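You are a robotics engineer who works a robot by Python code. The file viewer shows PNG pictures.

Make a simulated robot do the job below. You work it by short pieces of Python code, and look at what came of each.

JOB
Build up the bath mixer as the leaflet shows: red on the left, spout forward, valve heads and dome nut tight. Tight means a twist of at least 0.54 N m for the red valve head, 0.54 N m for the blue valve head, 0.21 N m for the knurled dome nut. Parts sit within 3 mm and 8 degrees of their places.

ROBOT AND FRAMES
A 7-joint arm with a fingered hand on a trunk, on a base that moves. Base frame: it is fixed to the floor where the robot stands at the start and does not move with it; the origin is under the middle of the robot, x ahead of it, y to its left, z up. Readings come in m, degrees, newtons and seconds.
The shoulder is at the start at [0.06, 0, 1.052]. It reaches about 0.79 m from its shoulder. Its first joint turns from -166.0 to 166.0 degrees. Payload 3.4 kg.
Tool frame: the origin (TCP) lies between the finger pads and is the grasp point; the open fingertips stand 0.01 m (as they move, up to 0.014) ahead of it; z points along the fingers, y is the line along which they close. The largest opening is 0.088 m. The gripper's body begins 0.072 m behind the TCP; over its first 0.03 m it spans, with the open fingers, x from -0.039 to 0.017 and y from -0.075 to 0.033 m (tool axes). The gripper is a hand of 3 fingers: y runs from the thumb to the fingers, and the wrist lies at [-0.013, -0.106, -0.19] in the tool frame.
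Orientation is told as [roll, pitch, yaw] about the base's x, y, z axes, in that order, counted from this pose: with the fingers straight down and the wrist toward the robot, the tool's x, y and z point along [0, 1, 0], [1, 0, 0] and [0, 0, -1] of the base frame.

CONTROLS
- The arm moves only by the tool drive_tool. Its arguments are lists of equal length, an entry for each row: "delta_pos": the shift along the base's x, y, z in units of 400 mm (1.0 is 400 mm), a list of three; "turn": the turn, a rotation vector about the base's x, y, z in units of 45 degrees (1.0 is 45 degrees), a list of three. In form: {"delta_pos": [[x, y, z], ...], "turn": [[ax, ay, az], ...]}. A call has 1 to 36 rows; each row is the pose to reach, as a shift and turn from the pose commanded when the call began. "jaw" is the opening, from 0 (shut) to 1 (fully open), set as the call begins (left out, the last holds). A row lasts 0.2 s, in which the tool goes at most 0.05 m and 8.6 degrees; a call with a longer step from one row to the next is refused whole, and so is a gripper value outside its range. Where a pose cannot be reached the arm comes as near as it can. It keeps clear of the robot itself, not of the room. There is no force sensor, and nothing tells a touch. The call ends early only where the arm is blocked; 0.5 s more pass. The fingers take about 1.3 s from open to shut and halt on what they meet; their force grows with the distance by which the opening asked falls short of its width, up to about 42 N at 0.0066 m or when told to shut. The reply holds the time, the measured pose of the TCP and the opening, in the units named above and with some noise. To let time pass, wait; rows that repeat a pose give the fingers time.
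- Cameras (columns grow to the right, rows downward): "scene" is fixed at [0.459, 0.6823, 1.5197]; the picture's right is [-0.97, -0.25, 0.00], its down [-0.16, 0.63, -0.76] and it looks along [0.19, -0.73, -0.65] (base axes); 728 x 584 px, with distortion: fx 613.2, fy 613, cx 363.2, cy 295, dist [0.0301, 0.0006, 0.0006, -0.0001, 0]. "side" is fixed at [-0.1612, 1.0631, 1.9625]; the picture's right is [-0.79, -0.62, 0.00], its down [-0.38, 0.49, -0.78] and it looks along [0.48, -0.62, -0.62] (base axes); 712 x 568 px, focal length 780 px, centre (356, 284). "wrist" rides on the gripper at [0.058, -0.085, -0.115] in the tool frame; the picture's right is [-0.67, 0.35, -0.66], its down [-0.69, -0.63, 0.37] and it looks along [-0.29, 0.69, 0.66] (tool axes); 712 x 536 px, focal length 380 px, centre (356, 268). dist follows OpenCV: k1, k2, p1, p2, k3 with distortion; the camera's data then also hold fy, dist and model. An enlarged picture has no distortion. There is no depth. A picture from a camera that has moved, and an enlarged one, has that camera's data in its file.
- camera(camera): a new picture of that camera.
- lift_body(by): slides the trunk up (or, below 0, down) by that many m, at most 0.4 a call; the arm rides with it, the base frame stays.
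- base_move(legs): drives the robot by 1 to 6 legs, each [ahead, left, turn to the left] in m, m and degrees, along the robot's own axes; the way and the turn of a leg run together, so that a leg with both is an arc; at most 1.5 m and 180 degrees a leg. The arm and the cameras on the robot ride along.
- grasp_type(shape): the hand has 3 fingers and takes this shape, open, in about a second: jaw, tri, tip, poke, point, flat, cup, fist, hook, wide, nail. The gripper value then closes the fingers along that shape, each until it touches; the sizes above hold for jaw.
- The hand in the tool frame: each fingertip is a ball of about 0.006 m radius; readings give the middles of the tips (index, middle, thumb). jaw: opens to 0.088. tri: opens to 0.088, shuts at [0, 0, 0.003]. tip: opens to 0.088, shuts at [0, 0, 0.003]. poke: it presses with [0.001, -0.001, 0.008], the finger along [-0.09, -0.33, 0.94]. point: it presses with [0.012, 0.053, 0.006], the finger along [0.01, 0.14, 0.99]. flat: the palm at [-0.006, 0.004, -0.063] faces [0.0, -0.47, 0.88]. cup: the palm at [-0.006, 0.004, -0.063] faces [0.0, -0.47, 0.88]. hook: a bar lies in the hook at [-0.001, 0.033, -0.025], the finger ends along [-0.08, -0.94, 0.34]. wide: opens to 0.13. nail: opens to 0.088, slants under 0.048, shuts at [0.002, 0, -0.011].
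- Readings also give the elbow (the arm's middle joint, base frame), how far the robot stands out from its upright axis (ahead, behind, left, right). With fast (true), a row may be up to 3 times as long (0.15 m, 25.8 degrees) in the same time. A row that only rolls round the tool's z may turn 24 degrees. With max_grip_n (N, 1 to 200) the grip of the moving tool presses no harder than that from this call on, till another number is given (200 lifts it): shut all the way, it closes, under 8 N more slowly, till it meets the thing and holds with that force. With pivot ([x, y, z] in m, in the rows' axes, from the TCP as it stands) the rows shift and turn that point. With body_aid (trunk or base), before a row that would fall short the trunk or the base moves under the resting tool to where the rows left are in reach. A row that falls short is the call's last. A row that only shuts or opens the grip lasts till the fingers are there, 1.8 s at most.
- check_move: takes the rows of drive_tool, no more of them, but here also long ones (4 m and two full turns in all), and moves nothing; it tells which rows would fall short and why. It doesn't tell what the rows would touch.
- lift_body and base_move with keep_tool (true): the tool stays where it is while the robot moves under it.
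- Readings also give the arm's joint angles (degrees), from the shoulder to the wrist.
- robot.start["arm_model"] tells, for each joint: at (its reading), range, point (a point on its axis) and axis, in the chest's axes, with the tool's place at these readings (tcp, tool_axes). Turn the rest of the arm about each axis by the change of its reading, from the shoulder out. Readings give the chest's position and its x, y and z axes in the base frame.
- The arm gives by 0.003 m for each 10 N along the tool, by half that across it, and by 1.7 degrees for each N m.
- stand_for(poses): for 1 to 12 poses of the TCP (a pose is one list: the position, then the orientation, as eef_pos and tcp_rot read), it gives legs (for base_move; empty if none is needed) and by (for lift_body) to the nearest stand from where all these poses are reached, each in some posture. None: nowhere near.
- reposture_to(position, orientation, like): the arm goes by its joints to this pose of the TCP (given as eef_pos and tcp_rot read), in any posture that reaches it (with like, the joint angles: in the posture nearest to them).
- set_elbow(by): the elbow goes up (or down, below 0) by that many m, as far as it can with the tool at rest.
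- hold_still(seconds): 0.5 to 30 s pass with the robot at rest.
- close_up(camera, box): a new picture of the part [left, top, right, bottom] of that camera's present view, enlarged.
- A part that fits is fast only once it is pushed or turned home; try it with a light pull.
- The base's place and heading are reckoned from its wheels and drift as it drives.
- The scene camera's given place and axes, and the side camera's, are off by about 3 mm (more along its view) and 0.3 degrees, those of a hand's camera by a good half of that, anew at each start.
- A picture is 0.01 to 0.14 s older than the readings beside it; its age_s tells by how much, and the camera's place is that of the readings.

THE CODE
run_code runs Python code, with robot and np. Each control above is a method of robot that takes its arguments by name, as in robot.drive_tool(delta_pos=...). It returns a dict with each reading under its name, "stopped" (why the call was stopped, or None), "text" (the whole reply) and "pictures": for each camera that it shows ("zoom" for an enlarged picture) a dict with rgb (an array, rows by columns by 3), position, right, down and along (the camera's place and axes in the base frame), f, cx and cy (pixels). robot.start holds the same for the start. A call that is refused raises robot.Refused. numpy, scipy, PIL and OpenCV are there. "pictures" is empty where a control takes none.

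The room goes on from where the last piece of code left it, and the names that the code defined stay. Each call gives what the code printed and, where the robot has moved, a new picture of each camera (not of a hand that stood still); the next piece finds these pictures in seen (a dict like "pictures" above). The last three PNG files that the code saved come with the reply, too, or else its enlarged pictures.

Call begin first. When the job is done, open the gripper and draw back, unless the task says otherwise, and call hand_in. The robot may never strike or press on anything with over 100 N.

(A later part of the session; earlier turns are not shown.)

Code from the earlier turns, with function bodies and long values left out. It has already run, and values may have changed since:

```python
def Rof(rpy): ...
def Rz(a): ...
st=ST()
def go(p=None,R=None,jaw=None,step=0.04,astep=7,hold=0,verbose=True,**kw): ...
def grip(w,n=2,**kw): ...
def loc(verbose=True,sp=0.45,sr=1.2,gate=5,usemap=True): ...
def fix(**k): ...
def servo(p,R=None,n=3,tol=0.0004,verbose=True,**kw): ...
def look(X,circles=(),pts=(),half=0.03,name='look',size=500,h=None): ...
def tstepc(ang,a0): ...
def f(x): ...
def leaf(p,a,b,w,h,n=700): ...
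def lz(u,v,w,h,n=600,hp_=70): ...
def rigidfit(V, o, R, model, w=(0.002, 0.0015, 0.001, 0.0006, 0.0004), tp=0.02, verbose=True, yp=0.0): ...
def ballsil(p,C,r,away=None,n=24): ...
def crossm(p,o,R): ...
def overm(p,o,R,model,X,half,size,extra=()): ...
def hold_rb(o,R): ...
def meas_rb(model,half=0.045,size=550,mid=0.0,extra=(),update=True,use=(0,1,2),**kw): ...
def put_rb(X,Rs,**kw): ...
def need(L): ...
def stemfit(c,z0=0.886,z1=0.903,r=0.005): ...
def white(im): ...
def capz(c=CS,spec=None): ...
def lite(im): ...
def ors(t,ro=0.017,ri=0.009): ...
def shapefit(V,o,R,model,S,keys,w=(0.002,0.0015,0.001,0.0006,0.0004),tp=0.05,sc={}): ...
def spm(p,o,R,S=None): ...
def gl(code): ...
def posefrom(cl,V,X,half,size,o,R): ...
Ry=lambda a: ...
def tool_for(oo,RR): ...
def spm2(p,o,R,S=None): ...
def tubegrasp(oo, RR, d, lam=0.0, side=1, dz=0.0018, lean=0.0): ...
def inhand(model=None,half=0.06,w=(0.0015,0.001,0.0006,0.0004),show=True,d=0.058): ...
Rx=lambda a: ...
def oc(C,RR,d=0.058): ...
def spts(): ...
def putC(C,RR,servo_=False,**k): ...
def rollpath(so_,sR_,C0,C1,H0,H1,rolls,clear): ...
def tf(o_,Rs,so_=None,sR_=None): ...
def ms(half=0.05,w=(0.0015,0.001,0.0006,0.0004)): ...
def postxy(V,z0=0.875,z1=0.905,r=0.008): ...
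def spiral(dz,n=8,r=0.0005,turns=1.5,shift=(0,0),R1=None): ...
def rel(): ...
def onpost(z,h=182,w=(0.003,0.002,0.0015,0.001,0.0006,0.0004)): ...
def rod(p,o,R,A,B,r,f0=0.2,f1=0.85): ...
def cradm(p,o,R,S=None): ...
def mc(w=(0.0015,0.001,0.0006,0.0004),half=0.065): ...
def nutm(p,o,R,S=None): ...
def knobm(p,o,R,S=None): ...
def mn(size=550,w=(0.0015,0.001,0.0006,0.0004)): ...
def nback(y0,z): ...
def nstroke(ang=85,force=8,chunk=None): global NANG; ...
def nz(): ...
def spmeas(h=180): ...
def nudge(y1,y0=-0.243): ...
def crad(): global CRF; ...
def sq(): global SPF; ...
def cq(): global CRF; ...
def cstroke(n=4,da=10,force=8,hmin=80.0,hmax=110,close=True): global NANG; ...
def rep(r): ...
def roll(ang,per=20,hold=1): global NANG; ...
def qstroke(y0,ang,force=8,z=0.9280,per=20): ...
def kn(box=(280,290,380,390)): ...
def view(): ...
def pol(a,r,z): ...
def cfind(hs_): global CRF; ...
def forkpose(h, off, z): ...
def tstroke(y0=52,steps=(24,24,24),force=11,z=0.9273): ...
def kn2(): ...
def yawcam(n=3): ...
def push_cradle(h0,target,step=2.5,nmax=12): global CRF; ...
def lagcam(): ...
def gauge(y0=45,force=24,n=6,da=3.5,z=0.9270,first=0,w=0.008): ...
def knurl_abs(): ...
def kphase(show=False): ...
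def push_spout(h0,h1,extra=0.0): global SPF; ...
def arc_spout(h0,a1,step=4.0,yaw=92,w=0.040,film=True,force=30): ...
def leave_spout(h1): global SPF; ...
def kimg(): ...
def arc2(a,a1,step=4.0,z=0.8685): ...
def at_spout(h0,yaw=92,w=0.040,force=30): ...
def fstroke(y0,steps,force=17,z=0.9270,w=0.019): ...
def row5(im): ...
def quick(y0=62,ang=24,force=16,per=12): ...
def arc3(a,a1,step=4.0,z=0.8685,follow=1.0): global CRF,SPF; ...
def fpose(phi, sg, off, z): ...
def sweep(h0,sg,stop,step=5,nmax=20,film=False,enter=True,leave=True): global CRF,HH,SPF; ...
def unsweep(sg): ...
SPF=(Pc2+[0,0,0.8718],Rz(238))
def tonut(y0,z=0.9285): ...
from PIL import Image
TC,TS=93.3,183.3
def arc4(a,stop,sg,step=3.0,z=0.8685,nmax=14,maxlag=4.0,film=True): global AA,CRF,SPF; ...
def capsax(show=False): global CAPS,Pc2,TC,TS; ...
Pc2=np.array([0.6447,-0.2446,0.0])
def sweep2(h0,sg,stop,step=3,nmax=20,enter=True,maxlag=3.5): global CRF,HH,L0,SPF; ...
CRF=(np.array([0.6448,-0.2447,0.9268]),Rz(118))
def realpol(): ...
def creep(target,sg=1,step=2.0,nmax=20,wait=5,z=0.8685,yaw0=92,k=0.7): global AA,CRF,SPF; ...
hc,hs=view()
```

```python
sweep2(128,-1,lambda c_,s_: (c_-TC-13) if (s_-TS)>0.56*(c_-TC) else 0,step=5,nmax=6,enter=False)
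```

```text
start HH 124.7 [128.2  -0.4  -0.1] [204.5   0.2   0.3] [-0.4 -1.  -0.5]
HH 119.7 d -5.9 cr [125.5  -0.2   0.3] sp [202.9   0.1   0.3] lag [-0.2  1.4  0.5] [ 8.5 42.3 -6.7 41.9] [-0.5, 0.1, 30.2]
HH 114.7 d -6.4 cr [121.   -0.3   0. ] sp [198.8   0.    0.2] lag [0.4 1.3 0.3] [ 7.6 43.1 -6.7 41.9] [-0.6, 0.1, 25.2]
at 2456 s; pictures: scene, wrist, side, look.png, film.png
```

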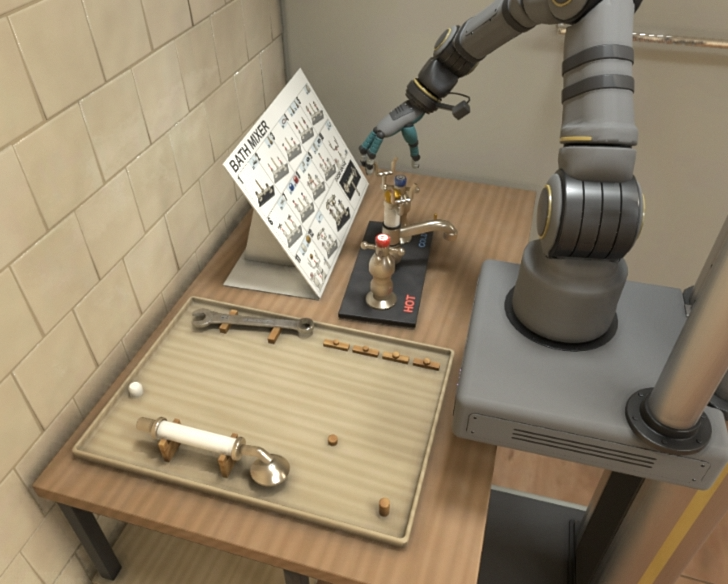

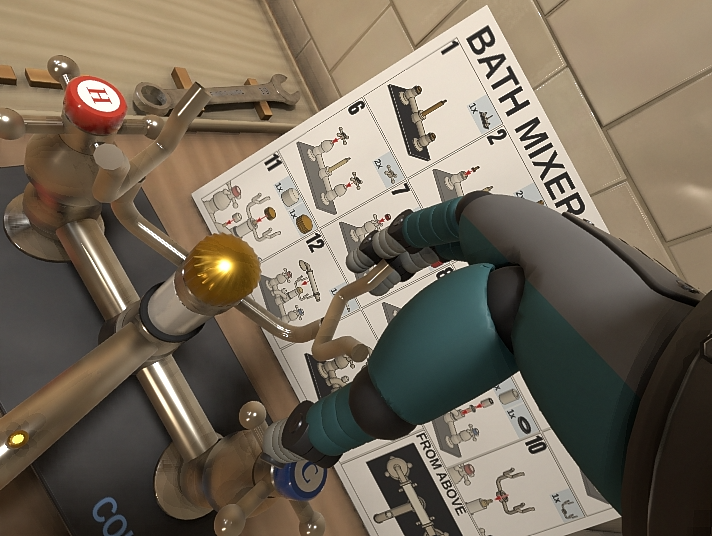

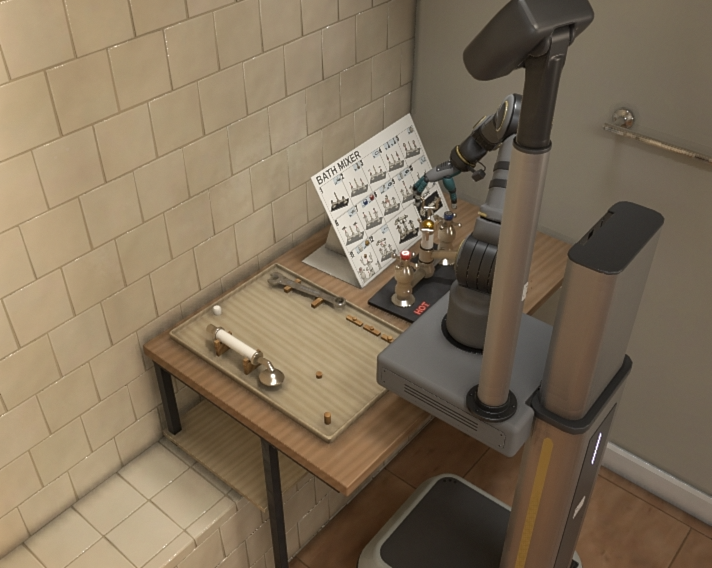

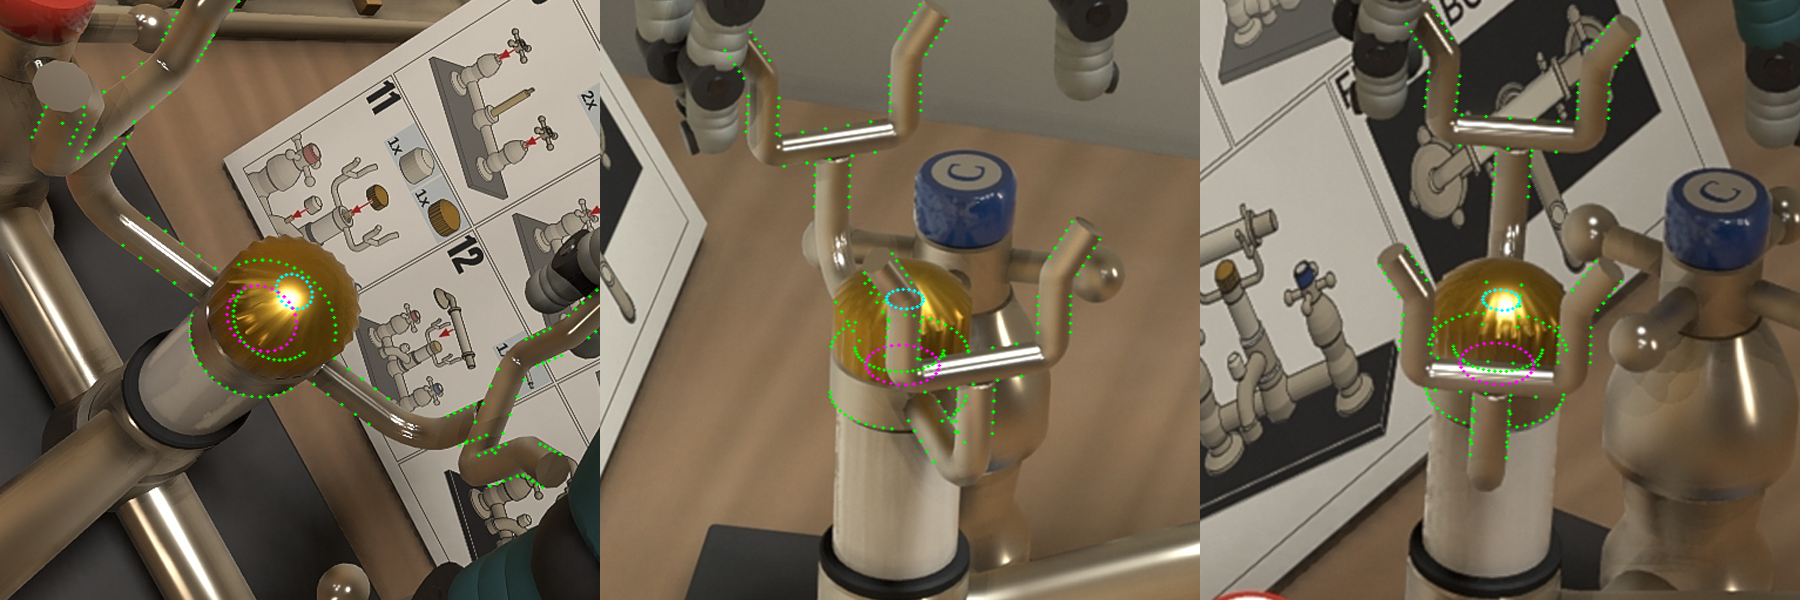

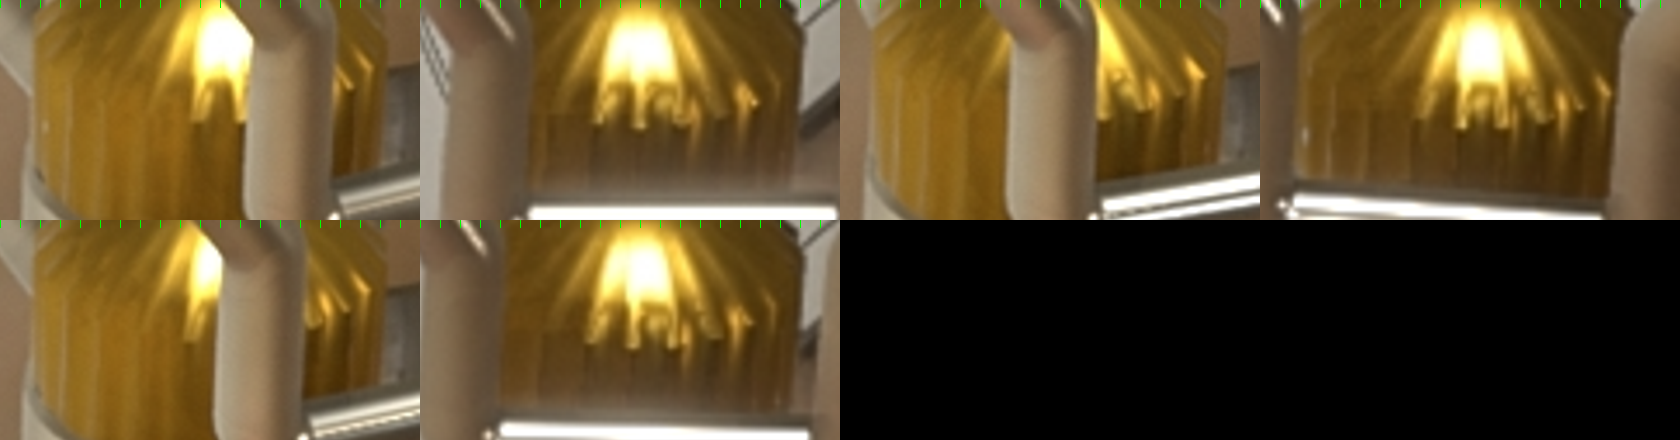

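```python
unsweep(-1)
hc,hs=view()
def at_spout2(h0):
    global AA
    yaw=92+0.7*max(0,h0-194.6);R_=Rof([0,0,yaw]);grip(0.040,n=1,max_grip_n=30)
    go(pol(h0,0.092,1.03),[0,0,yaw-20],verbose=False);go(pol(h0,0.092,1.0),R_,verbose=False)
    go(pol(h0,0.092,0.92),R_,verbose=False,step=0.03); servo(pol(h0,0.092,0.90),R_,n=1,verbose=False)
    servo(pol(h0,0.092,0.8685),R_,step=0.012,n=2);AA=h0+3.5
    go(pol(AA,0.092,0.8685),Rof([0,0,92+0.7*max(0,AA-194.6)]),step=0.003,hold=1,verbose=False);loc(verbose=False)
at_spout2(hs)
creep(213,step=1.8)
```

```text
VIEW cradle [119.72  -1.08   0.05] 926.5 spout [196.64  -0.12  -0.35] 872.0
servo 1 [ 556.  -271.6  868.4] [-0.27 -0.07 93.24] open 0.0393 q [79.2, 48.2, 24.6, 92.7, -0.4, 75.0, -150.0]
pol 201.9 cr [119.8  -0.9   0.6] sp [197.1   0.1  -0.7] lag [np.float64(0.1)] [26.5 25.6] t 2470.6
pol 203.7 cr [119.8  -1.1   0.4] sp [197.6   0.5  -0.8] lag [np.float64(0.5)] [26.5 26.9] t 2471.1
pol 205.5 cr [119.9  -1.1   0.1] sp [196.4  -0.3  -0.7] lag [np.float64(1.3)] [27.3 28.2] t 2472.0
pol 207.3 cr [124.2  -1.    0.3] sp [201.2   0.1  -0. ] lag [np.float64(3.0), np.float64(3.7), np.float64(4.0), np.float64(3.9), np.float64(2.6), np.float64(1.3)] [25.4 24.2] t 2480.5
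pol 209.1 cr [125.   -1.   -0.2] sp [202.1   0.3  -0.2] lag [np.float64(0.5)] [25.4 26.1] t 2481.5
pol 210.9 cr [126.   -0.4  -0.1] sp [203.2   0.1   0.2] lag [np.float64(1.1)] [25.4 26.1] t 2482.5
pol 212.7 cr [126.8  -2.9  -0.4] sp [204.4   0.2  -0.5] lag [np.float64(1.2)] [25.4 27.5] t 2483.1
pol 214.5 cr [130.4  -0.3  -0.1] sp [207.7  -0.1  -0.7] lag [np.float64(2.9), np.float64(1.6)] [26.  24.3] t 2485.2
pol 216.3 cr [132.6  -0.4  -0.2] sp [209.7  -0.2  -0.8] lag [np.float64(1.7), np.float64(1.0)] [26.  25.6] t 2487.5
pol 218.1 cr [133.2  -0.3  -0.2] sp [210.7  -0.1  -1. ] lag [np.float64(1.0)] [26.  26.1] t 2488.4
pol 219.9 cr [134.1  -0.3  -0.1] sp [212.    0.4  -0.5] lag [np.float64(1.0)] [26.  27.8] t 2489.1
pol 220.9 cr [135.7  -0.3  -0.1] sp [213.1  -0.1  -0.6] lag [np.float64(1.3)] [26.  27.1] t 2490.0
at 2490 s; pictures: scene, wrist, side, look.png
```

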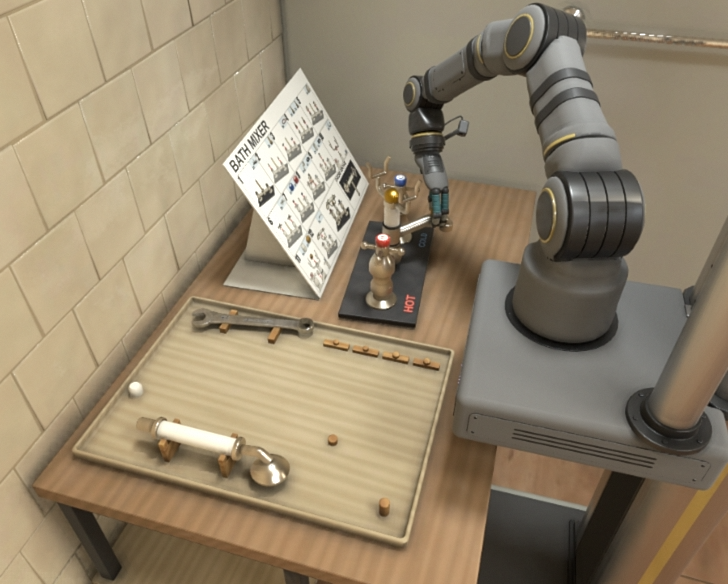

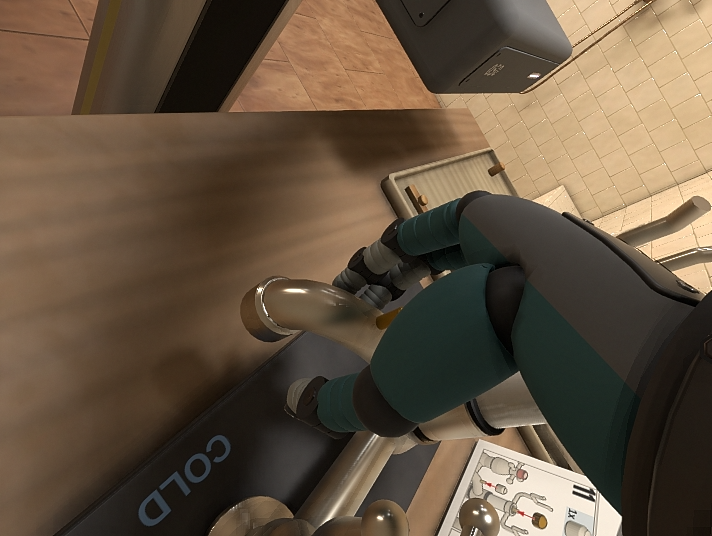

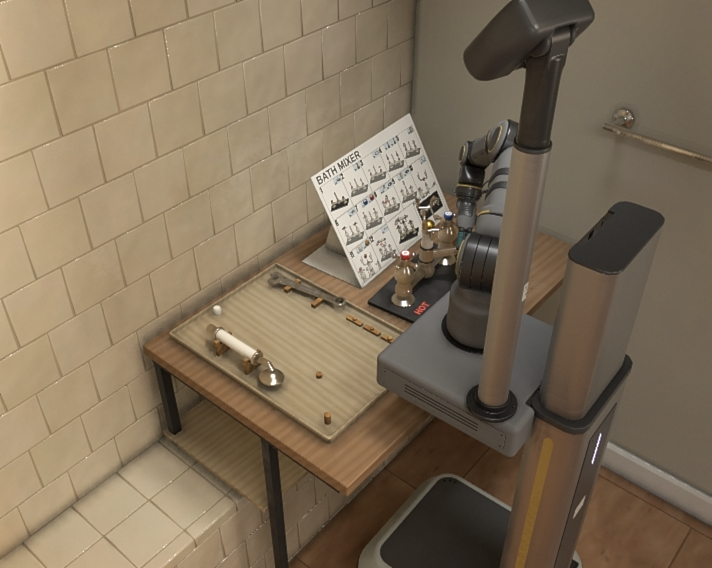

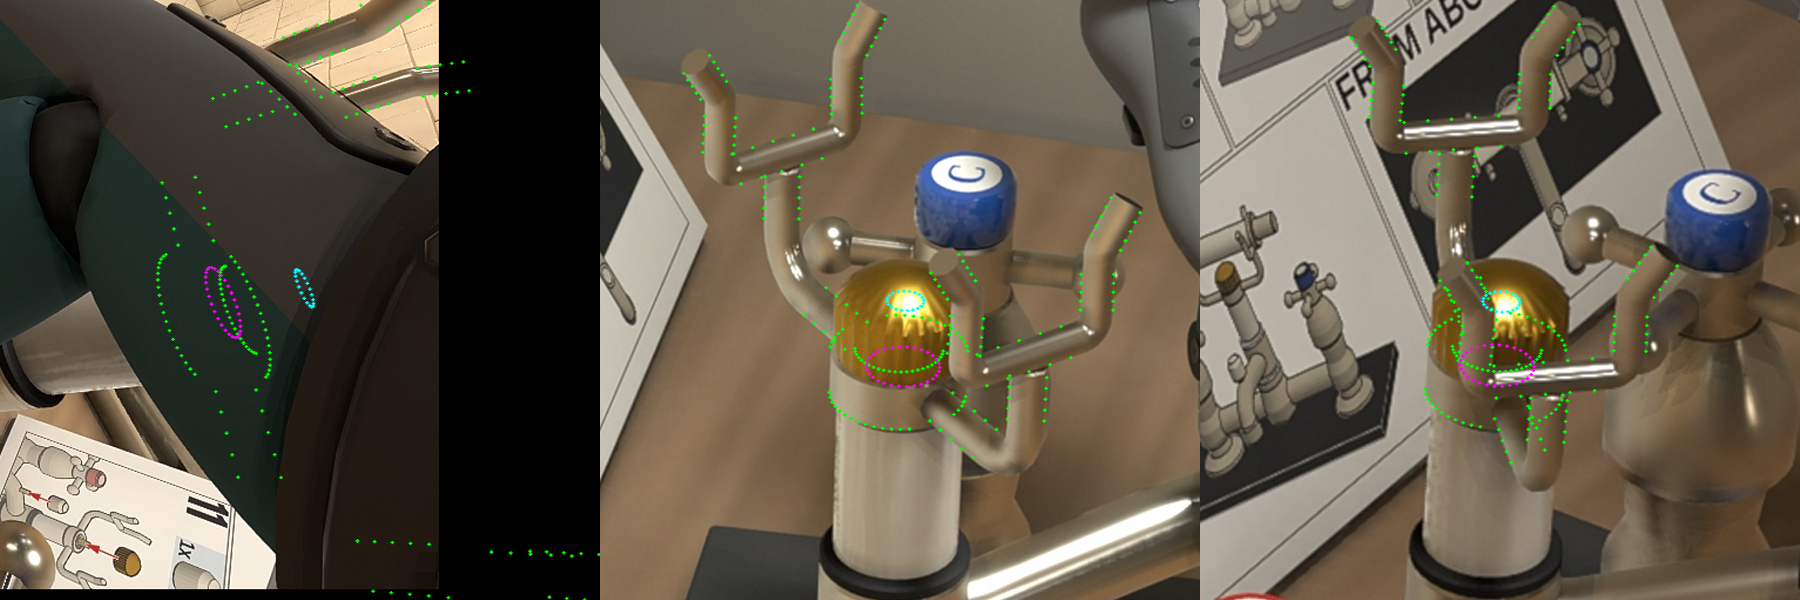

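```python
leave_spout(214)
go(pol(205,0.10,1.03),[0,0,60],verbose=False)
hc,hs=view()
sweep2(hc%360,-1,lambda c_,s_: (c_-TC-17) if (s_-TS)>0.62*(c_-TC) else 0,step=5,nmax=8)
```

```text
free [ 0.1 -0.5 -0.3] [0.3, -0.1, 110.4]
VIEW cradle [136.45  -0.34  -0.13] 927.1 spout [214.13   0.05   0.15] 872.1
start HH 132.5 [136.5  -0.3   0.1] [213.5   0.    0. ] [-0.8  0.3 -0. ]
HH 127.5 d -5.6 cr [133.   -0.1   0.2] sp [211.1   0.2   0.2] lag [-0.2 -0.2  0.1] [ 7.8 42.7 -7.  41.7] [0.1, 0.1, 37.6]
HH 122.5 d -5.2 cr [127.6  -0.1   0.4] sp [206.7   0.1   0.2] lag [-0.5  0.1 -0.1] [ 7.8 42.7 -7.  41.7] [0.1, 0.0, 32.6]
HH 117.5 d -5.4 cr [122.9  -0.4   0.2] sp [202.6   0.2   0.3] lag [-0.1  0.   0.4] [ 7.8 42.7 -7.  41.7] [0.2, 0.1, 27.3]
HH 112.5 d -7.4 cr [119.9   0.4   0.4] sp [199.8   0.1   0.2] lag [-0.2  1.  -0.3] [ 7.8 42.7 -7.  41.7] [0.0, 0.1, 22.6]
HH 107.5 d -5.8 cr [113.3  -0.3  -0. ] sp [193.4  -0.    0.2] lag [ 0.2 -0.1 -0. ] [ 7.8 42.7 -7.  41.7] [0.0, 0.2, 17.4]
at 2510 s; pictures: scene, wrist, side, look.png, film.png
```

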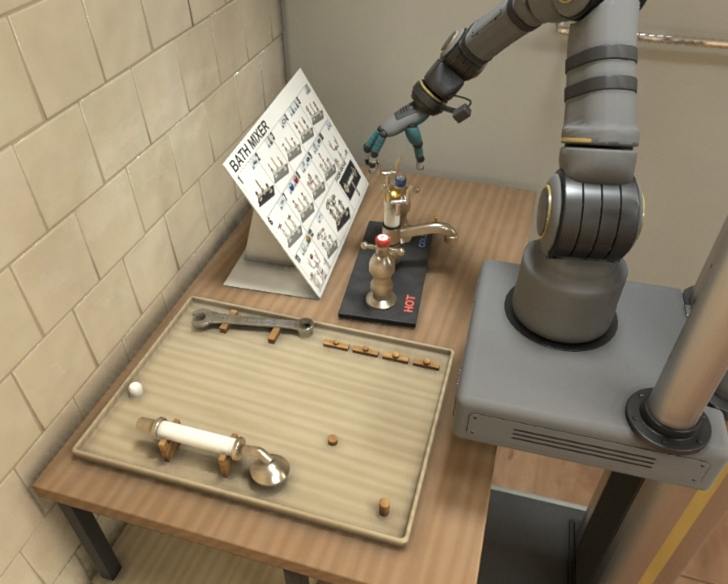

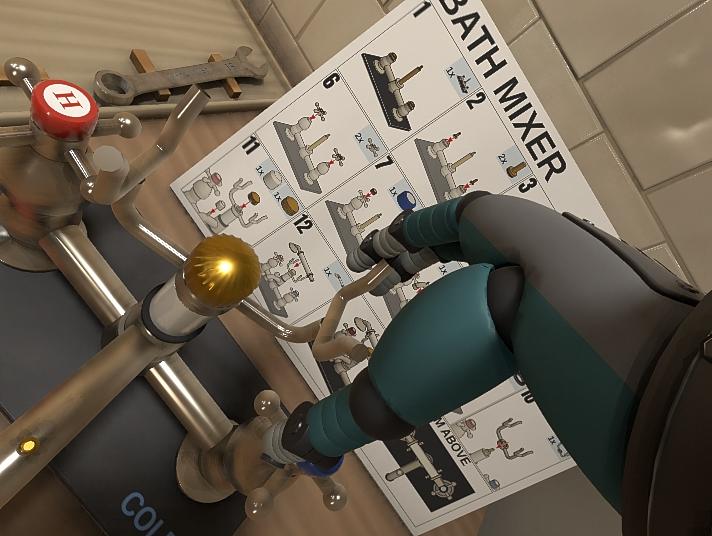

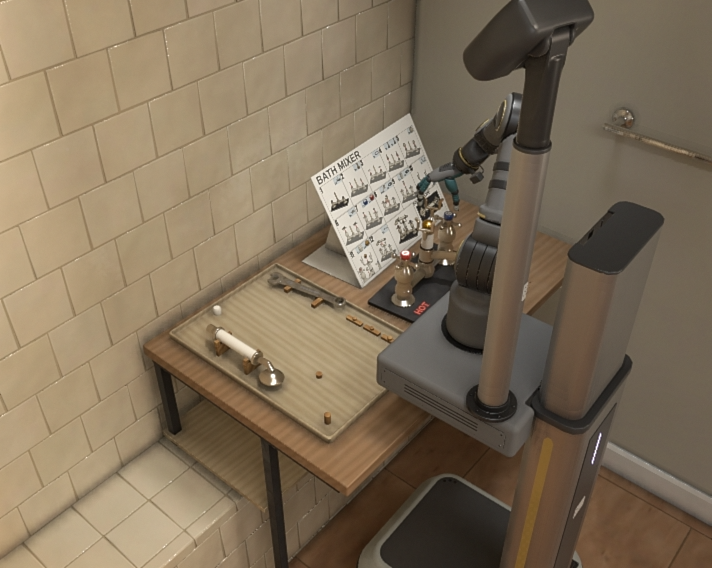

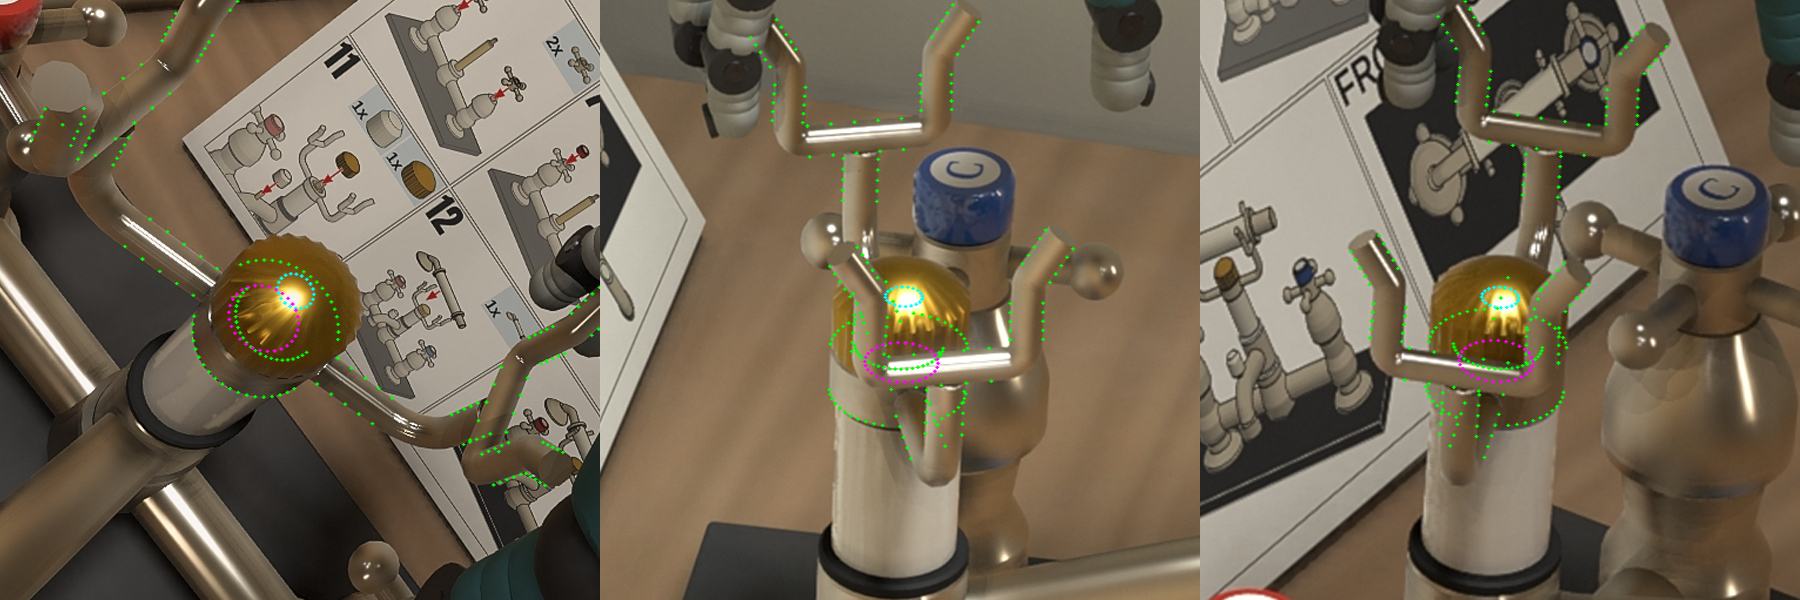

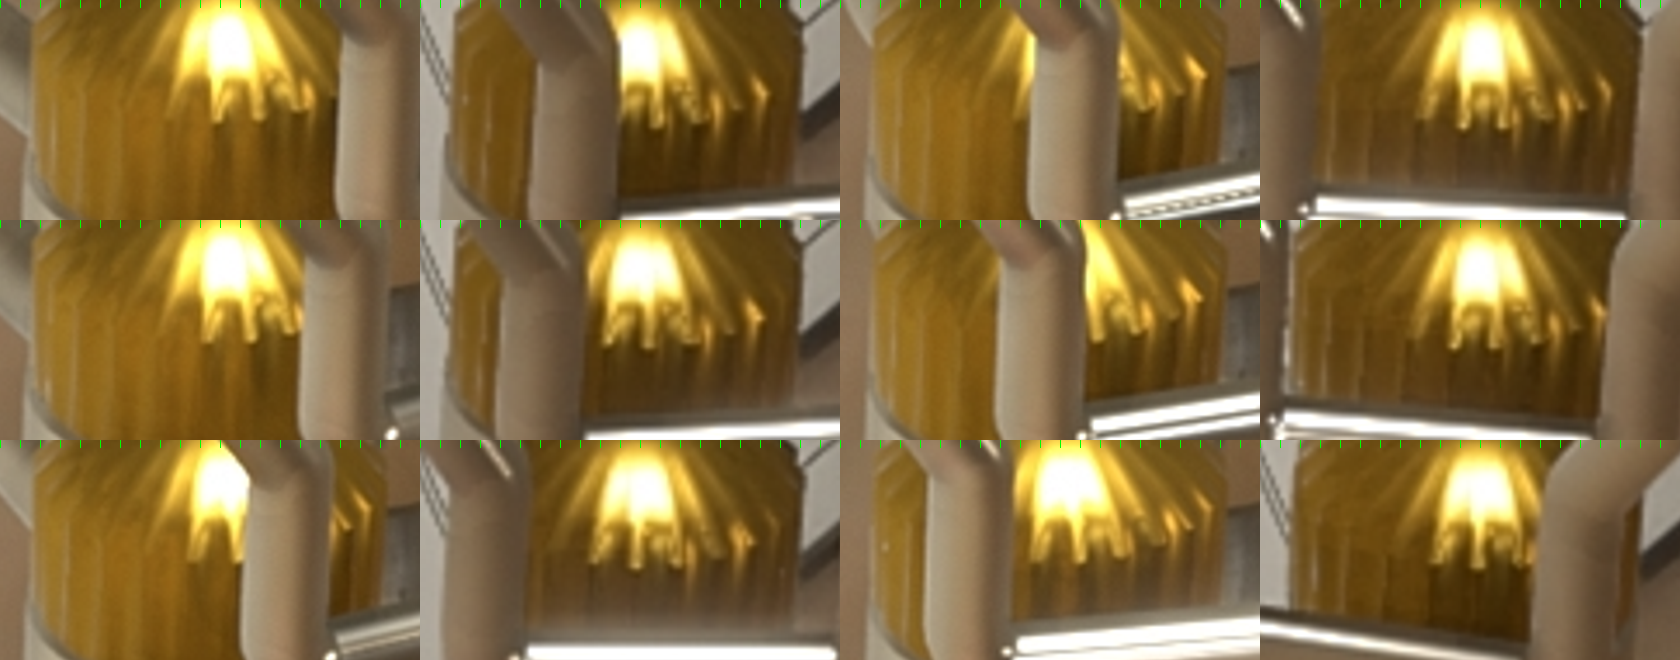

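```python
unsweep(-1)
hc,hs=view()
NANG=0
fstroke(55,[6]*9,force=15,z=0.9272)
```

```text
VIEW cradle [112.39  -0.83   0.12] 926.4 spout [192.97  -0.32   2.54] 871.8
0 t 2521.8 cr [112.7   0.    0.6] 926.8 sp [191.8  -0.1  -0.3] 872.2 yaw 54.8 lag 0.03 tipx [ 7.5 -6.7  0.1] open 0.0359
lagcam 0.70 6 t 2524.4 cr [112.3   0.2   0.3] 927.2 sp [192.   -0.1  -0. ] 872.2 yaw 49.5 lag 0.73 tipx [ 8.1 -8.4 -1.5] open 0.0204
lagcam 0.81 12 t 2525.4 cr [112.3  -0.4   0.1] 927.1 sp [191.9  -0.2  -0. ] 872.4 yaw 43.6 lag 0.83 tipx [ 8.1 -7.4 -2.4] open 0.0216
lagcam 0.96 18 t 2526.2 cr [112.1  -0.2   0.1] 927.3 sp [191.8  -0.1   0.1] 872.3 yaw 37.8 lag 1.03 tipx [ 8.4 -8.1 -0.2] open 0.021
lagcam 0.85 24 t 2526.9 cr [111.7  -0.6   0. ] 926.9 sp [191.6  -0.   -0.1] 872.2 yaw 31.7 lag 0.93 tipx [ 8.4 -8.1 -0.2] open 0.0215
lagcam 0.96 30 t 2527.9 cr [111.2  -0.2   0.7] 926.0 sp [191.8   0.   -0. ] 871.9 yaw 25.8 lag 1.03 tipx [ 9.  -7.4 -1.2] open 0.0206
lagcam 1.25 36 t 2528.5 cr [111.1  -0.2   0.1] 927.3 sp [191.4  -0.2  -0.1] 872.4 yaw 19.6 lag 0.83 tipx [ 7.5 -7.4 -1.2] open 0.0204
lagcam 0.87 42 t 2529.5 cr [111.   -0.9  -0.1] 926.5 sp [192.   -0.1   0.4] 872.1 yaw 13.6 lag 0.83 tipx [ 7.5 -7.5  2.6] open 0.0214
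lagcam 0.58 48 t 2530.5 cr [110.   -0.9  -0.2] 926.5 sp [191.7  -0.1   0.3] 872.0 yaw 7.3 lag 0.53 tipx [ 6.8 -7.5  4.2] open 0.0186
thumb rolls
springback cam -0.06 reading -0.20
at 2532 s; pictures: scene, wrist, side, look.png, knurl.png
```

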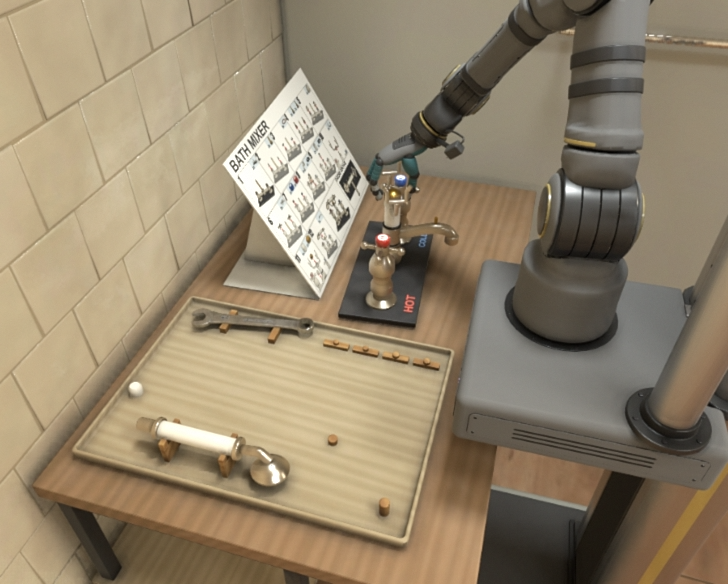

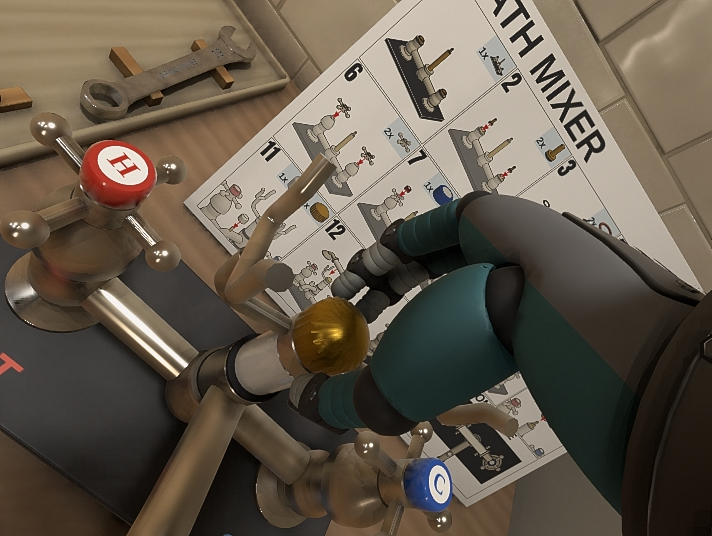

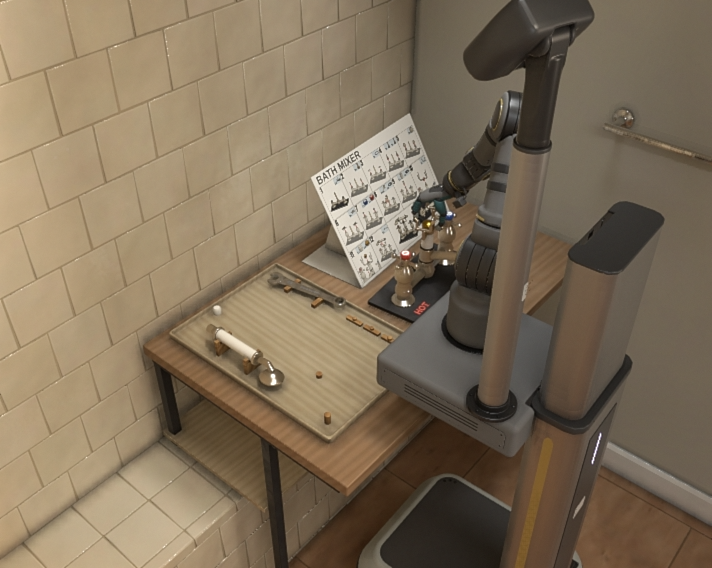

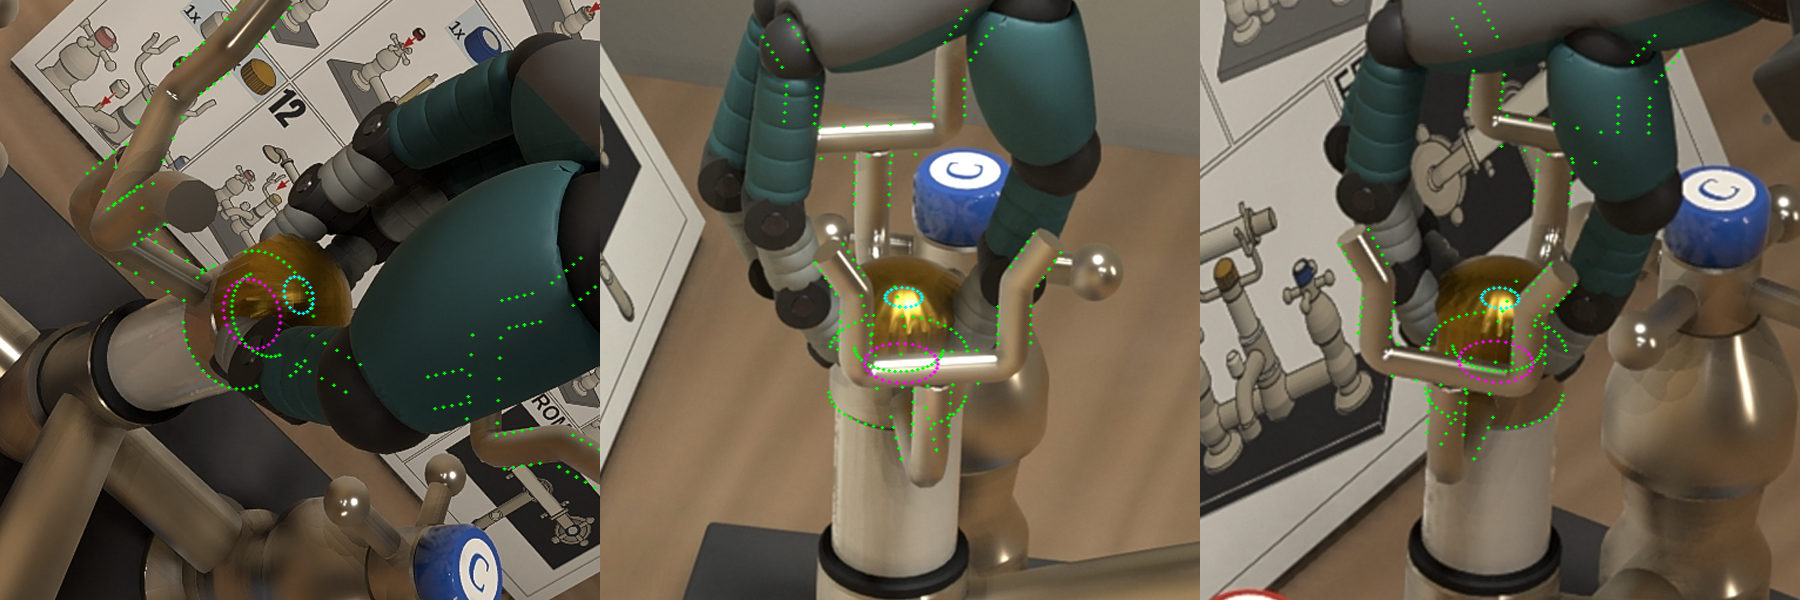

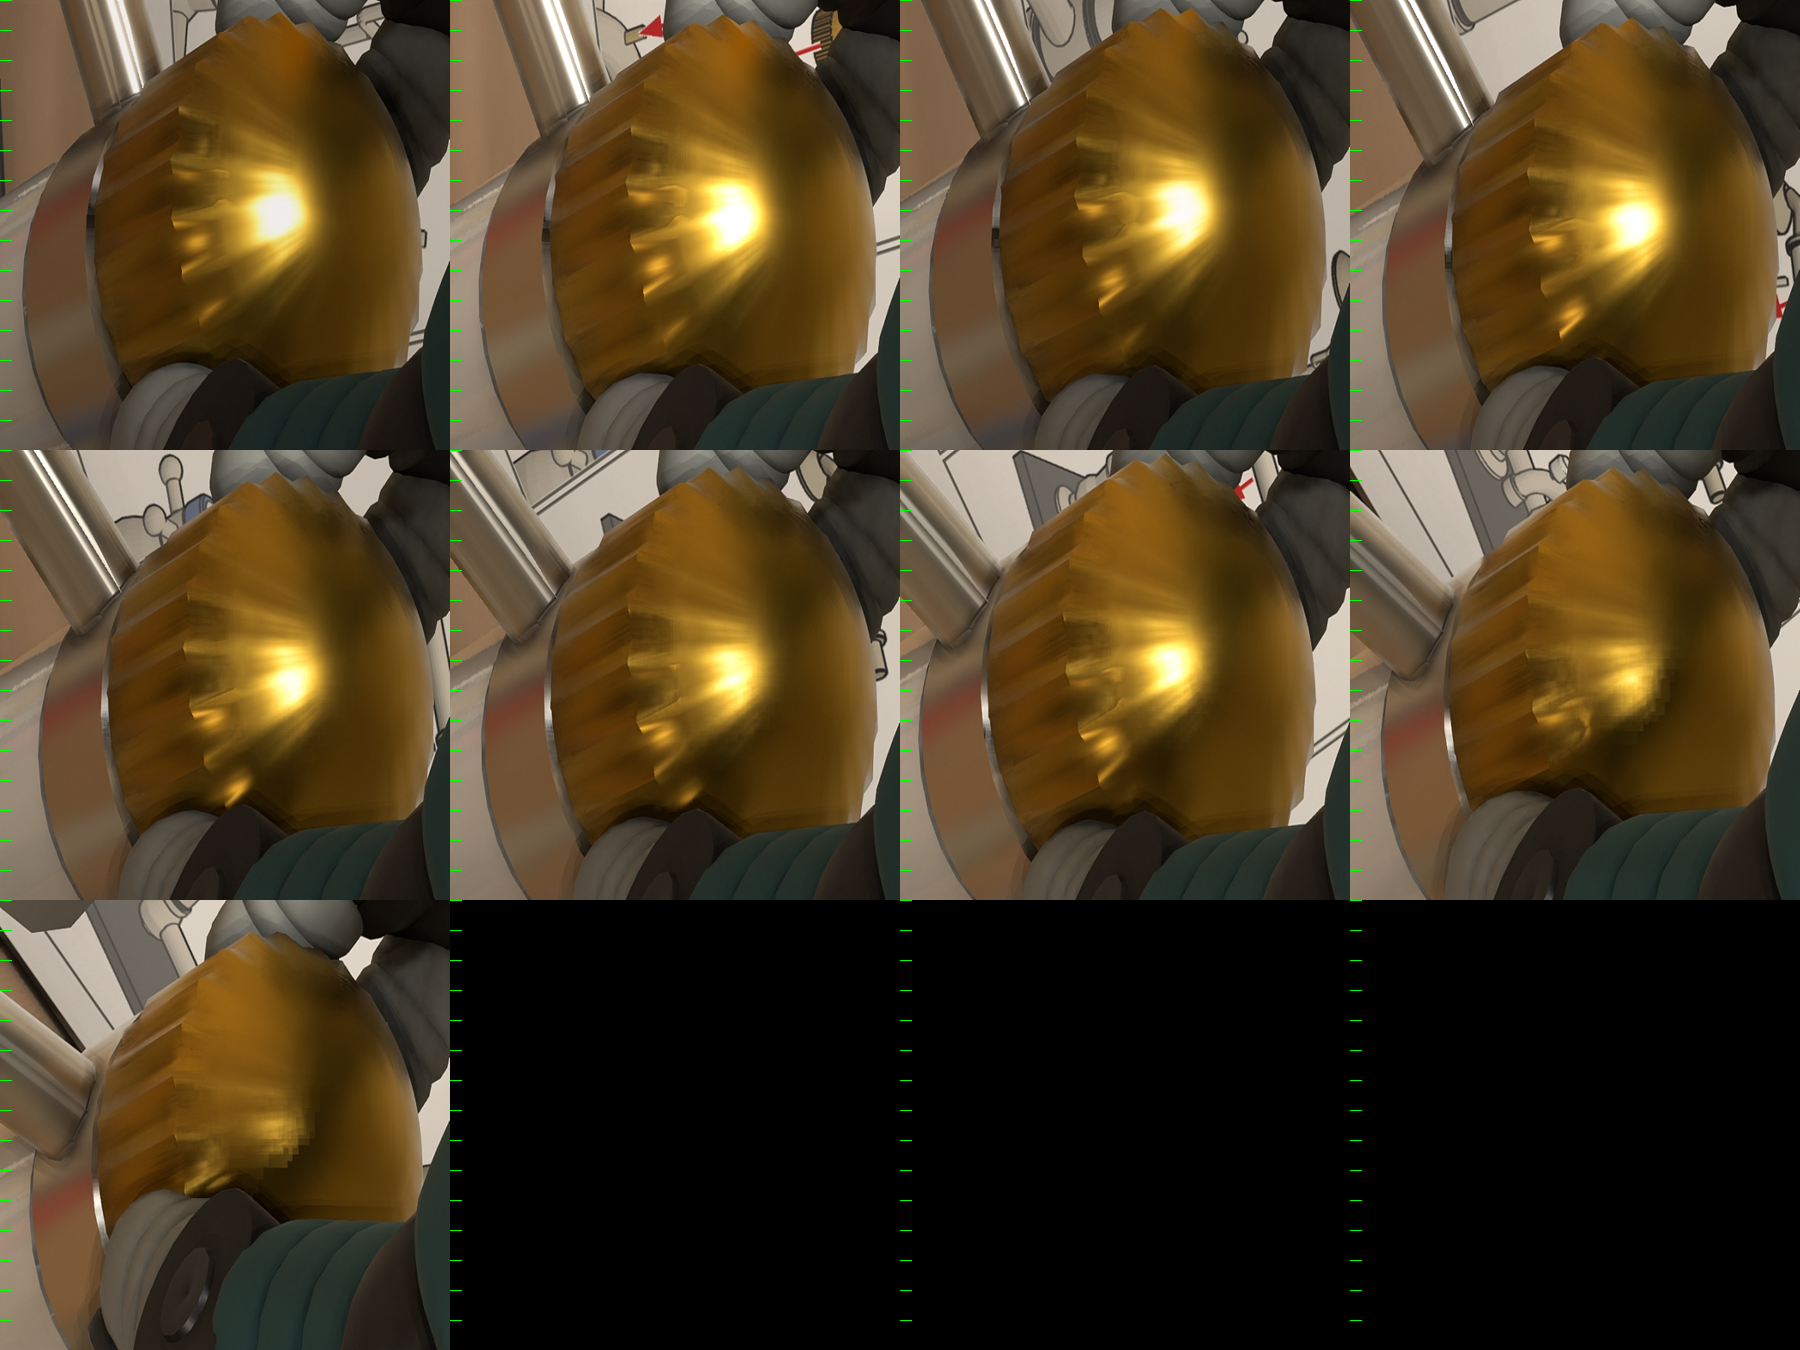

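```python
fix(verbose=False);go(st.p+[0,0,0.0],verbose=False)
k0=kimg()
fstroke(55,[6]*8,force=15,z=0.9272)
k1=kimg()
fstroke(55,[6]*8,force=15,z=0.9272)
k2=kimg()
Image.fromarray(np.vstack([k0,k1,k2])).save('film.png')
```

```text
48 t 2535.1 cr [109.8   0.5   0.9] 926.4 sp [191.1  -0.1  -0.3] 872.3 yaw 54.9 lag 0.17 tipx [ 7.  -7.8 -0.2] open 0.0354
lagcam 0.39 54 t 2537.4 cr [109.7   0.2   0.5] 926.7 sp [191.5   0.    0.1] 872.0 yaw 49.1 lag 0.37 tipx [ 8.5 -7.  -0.8] open 0.0207
lagcam 0.19 60 t 2538.4 cr [109.5   0.2   0.5] 927.0 sp [191.1  -0.1  -0. ] 872.5 yaw 43.0 lag 0.27 tipx [ 7.5 -6.6 -0.3] open 0.0213
lagcam 0.52 66 t 2539.5 cr [109.5  -0.5   0.4] 927.0 sp [191.1  -0.2   0.1] 872.3 yaw 37.4 lag 0.67 tipx [ 7.9 -8.2 -0.3] open 0.0214
lagcam 0.87 72 t 2540.1 cr [109.1   0.    0.6] 927.1 sp [190.7  -0.3   0.4] 873.2 yaw 31.4 lag 0.67 tipx [ 7.9 -6.9 -0.3] open 0.0212
lagcam 0.36 78 t 2541.1 cr [109.1  -1.1   0.1] 926.1 sp [191.3   0.1   0.1] 871.8 yaw 25.0 lag 0.27 tipx [ 8.1 -8.1  6.1] open 0.0203
thumb rolls
springback cam 0.02 reading -0.20
78 t 2545.0 cr [110.8   0.1   0.5] 926.9 sp [191.8   0.    0.3] 872.3 yaw 55.0 lag 0.04 tipx [ 7.6 -7.1 -0.4] open 0.0362
lagcam 0.32 84 t 2547.1 cr [110.7   0.    0.2] 927.2 sp [191.7   0.   -0.2] 872.3 yaw 49.0 lag 0.04 tipx [ 7.8 -6.9 -1.9] open 0.0233
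lagcam 0.22 90 t 2547.9 cr [110.9  -0.4   0.5] 927.4 sp [191.5   0.    0. ] 872.7 yaw 43.1 lag 0.14 tipx [ 7.8 -8.2 -1.9] open 0.0228
lagcam 0.79 96 t 2548.5 cr [110.5   0.1   0.4] 927.5 sp [191.4  -0.    0.3] 873.2 yaw 37.4 lag 0.44 tipx [ 7.8 -8.2 -0.6] open 0.0225
lagcam 0.77 102 t 2549.2 cr [110.3  -0.1   0.4] 927.0 sp [191.6  -0.1  -0. ] 872.2 yaw 31.5 lag 0.54 tipx [ 7.8 -8.2 -2.7] open 0.0225
lagcam 0.69 108 t 2550.2 cr [109.9   0.2   0.5] 926.7 sp [191.7  -0.1   0.2] 872.0 yaw 25.5 lag 0.54 tipx [ 7.4 -8.2 -2.7] open 0.0235
lagcam 0.92 114 t 2550.8 cr [109.9  -0.5   0.3] 927.2 sp [191.5  -0.1  -0. ] 872.2 yaw 19.6 lag 0.64 tipx [ 7.2 -8.  -2.7] open 0.0239
lagcam 0.82 120 t 2551.4 cr [109.5  -1.    0.1] 926.6 sp [191.6   0.1   0.1] 872.4 yaw 13.4 lag 0.44 tipx [ 7.2 -7.6 -3.7] open 0.0239
lagcam 1.04 126 t 2552.0 cr [109.2  -0.6   0.2] 927.2 sp [191.4  -0.2   0.3] 872.4 yaw 7.6 lag 0.64 tipx [ 7.2 -7.8 -3.3] open 0.0231
springback cam 0.61 reading 0.50
at 2554 s; pictures: scene, wrist, side, look.png, knurl.png, film.png
```

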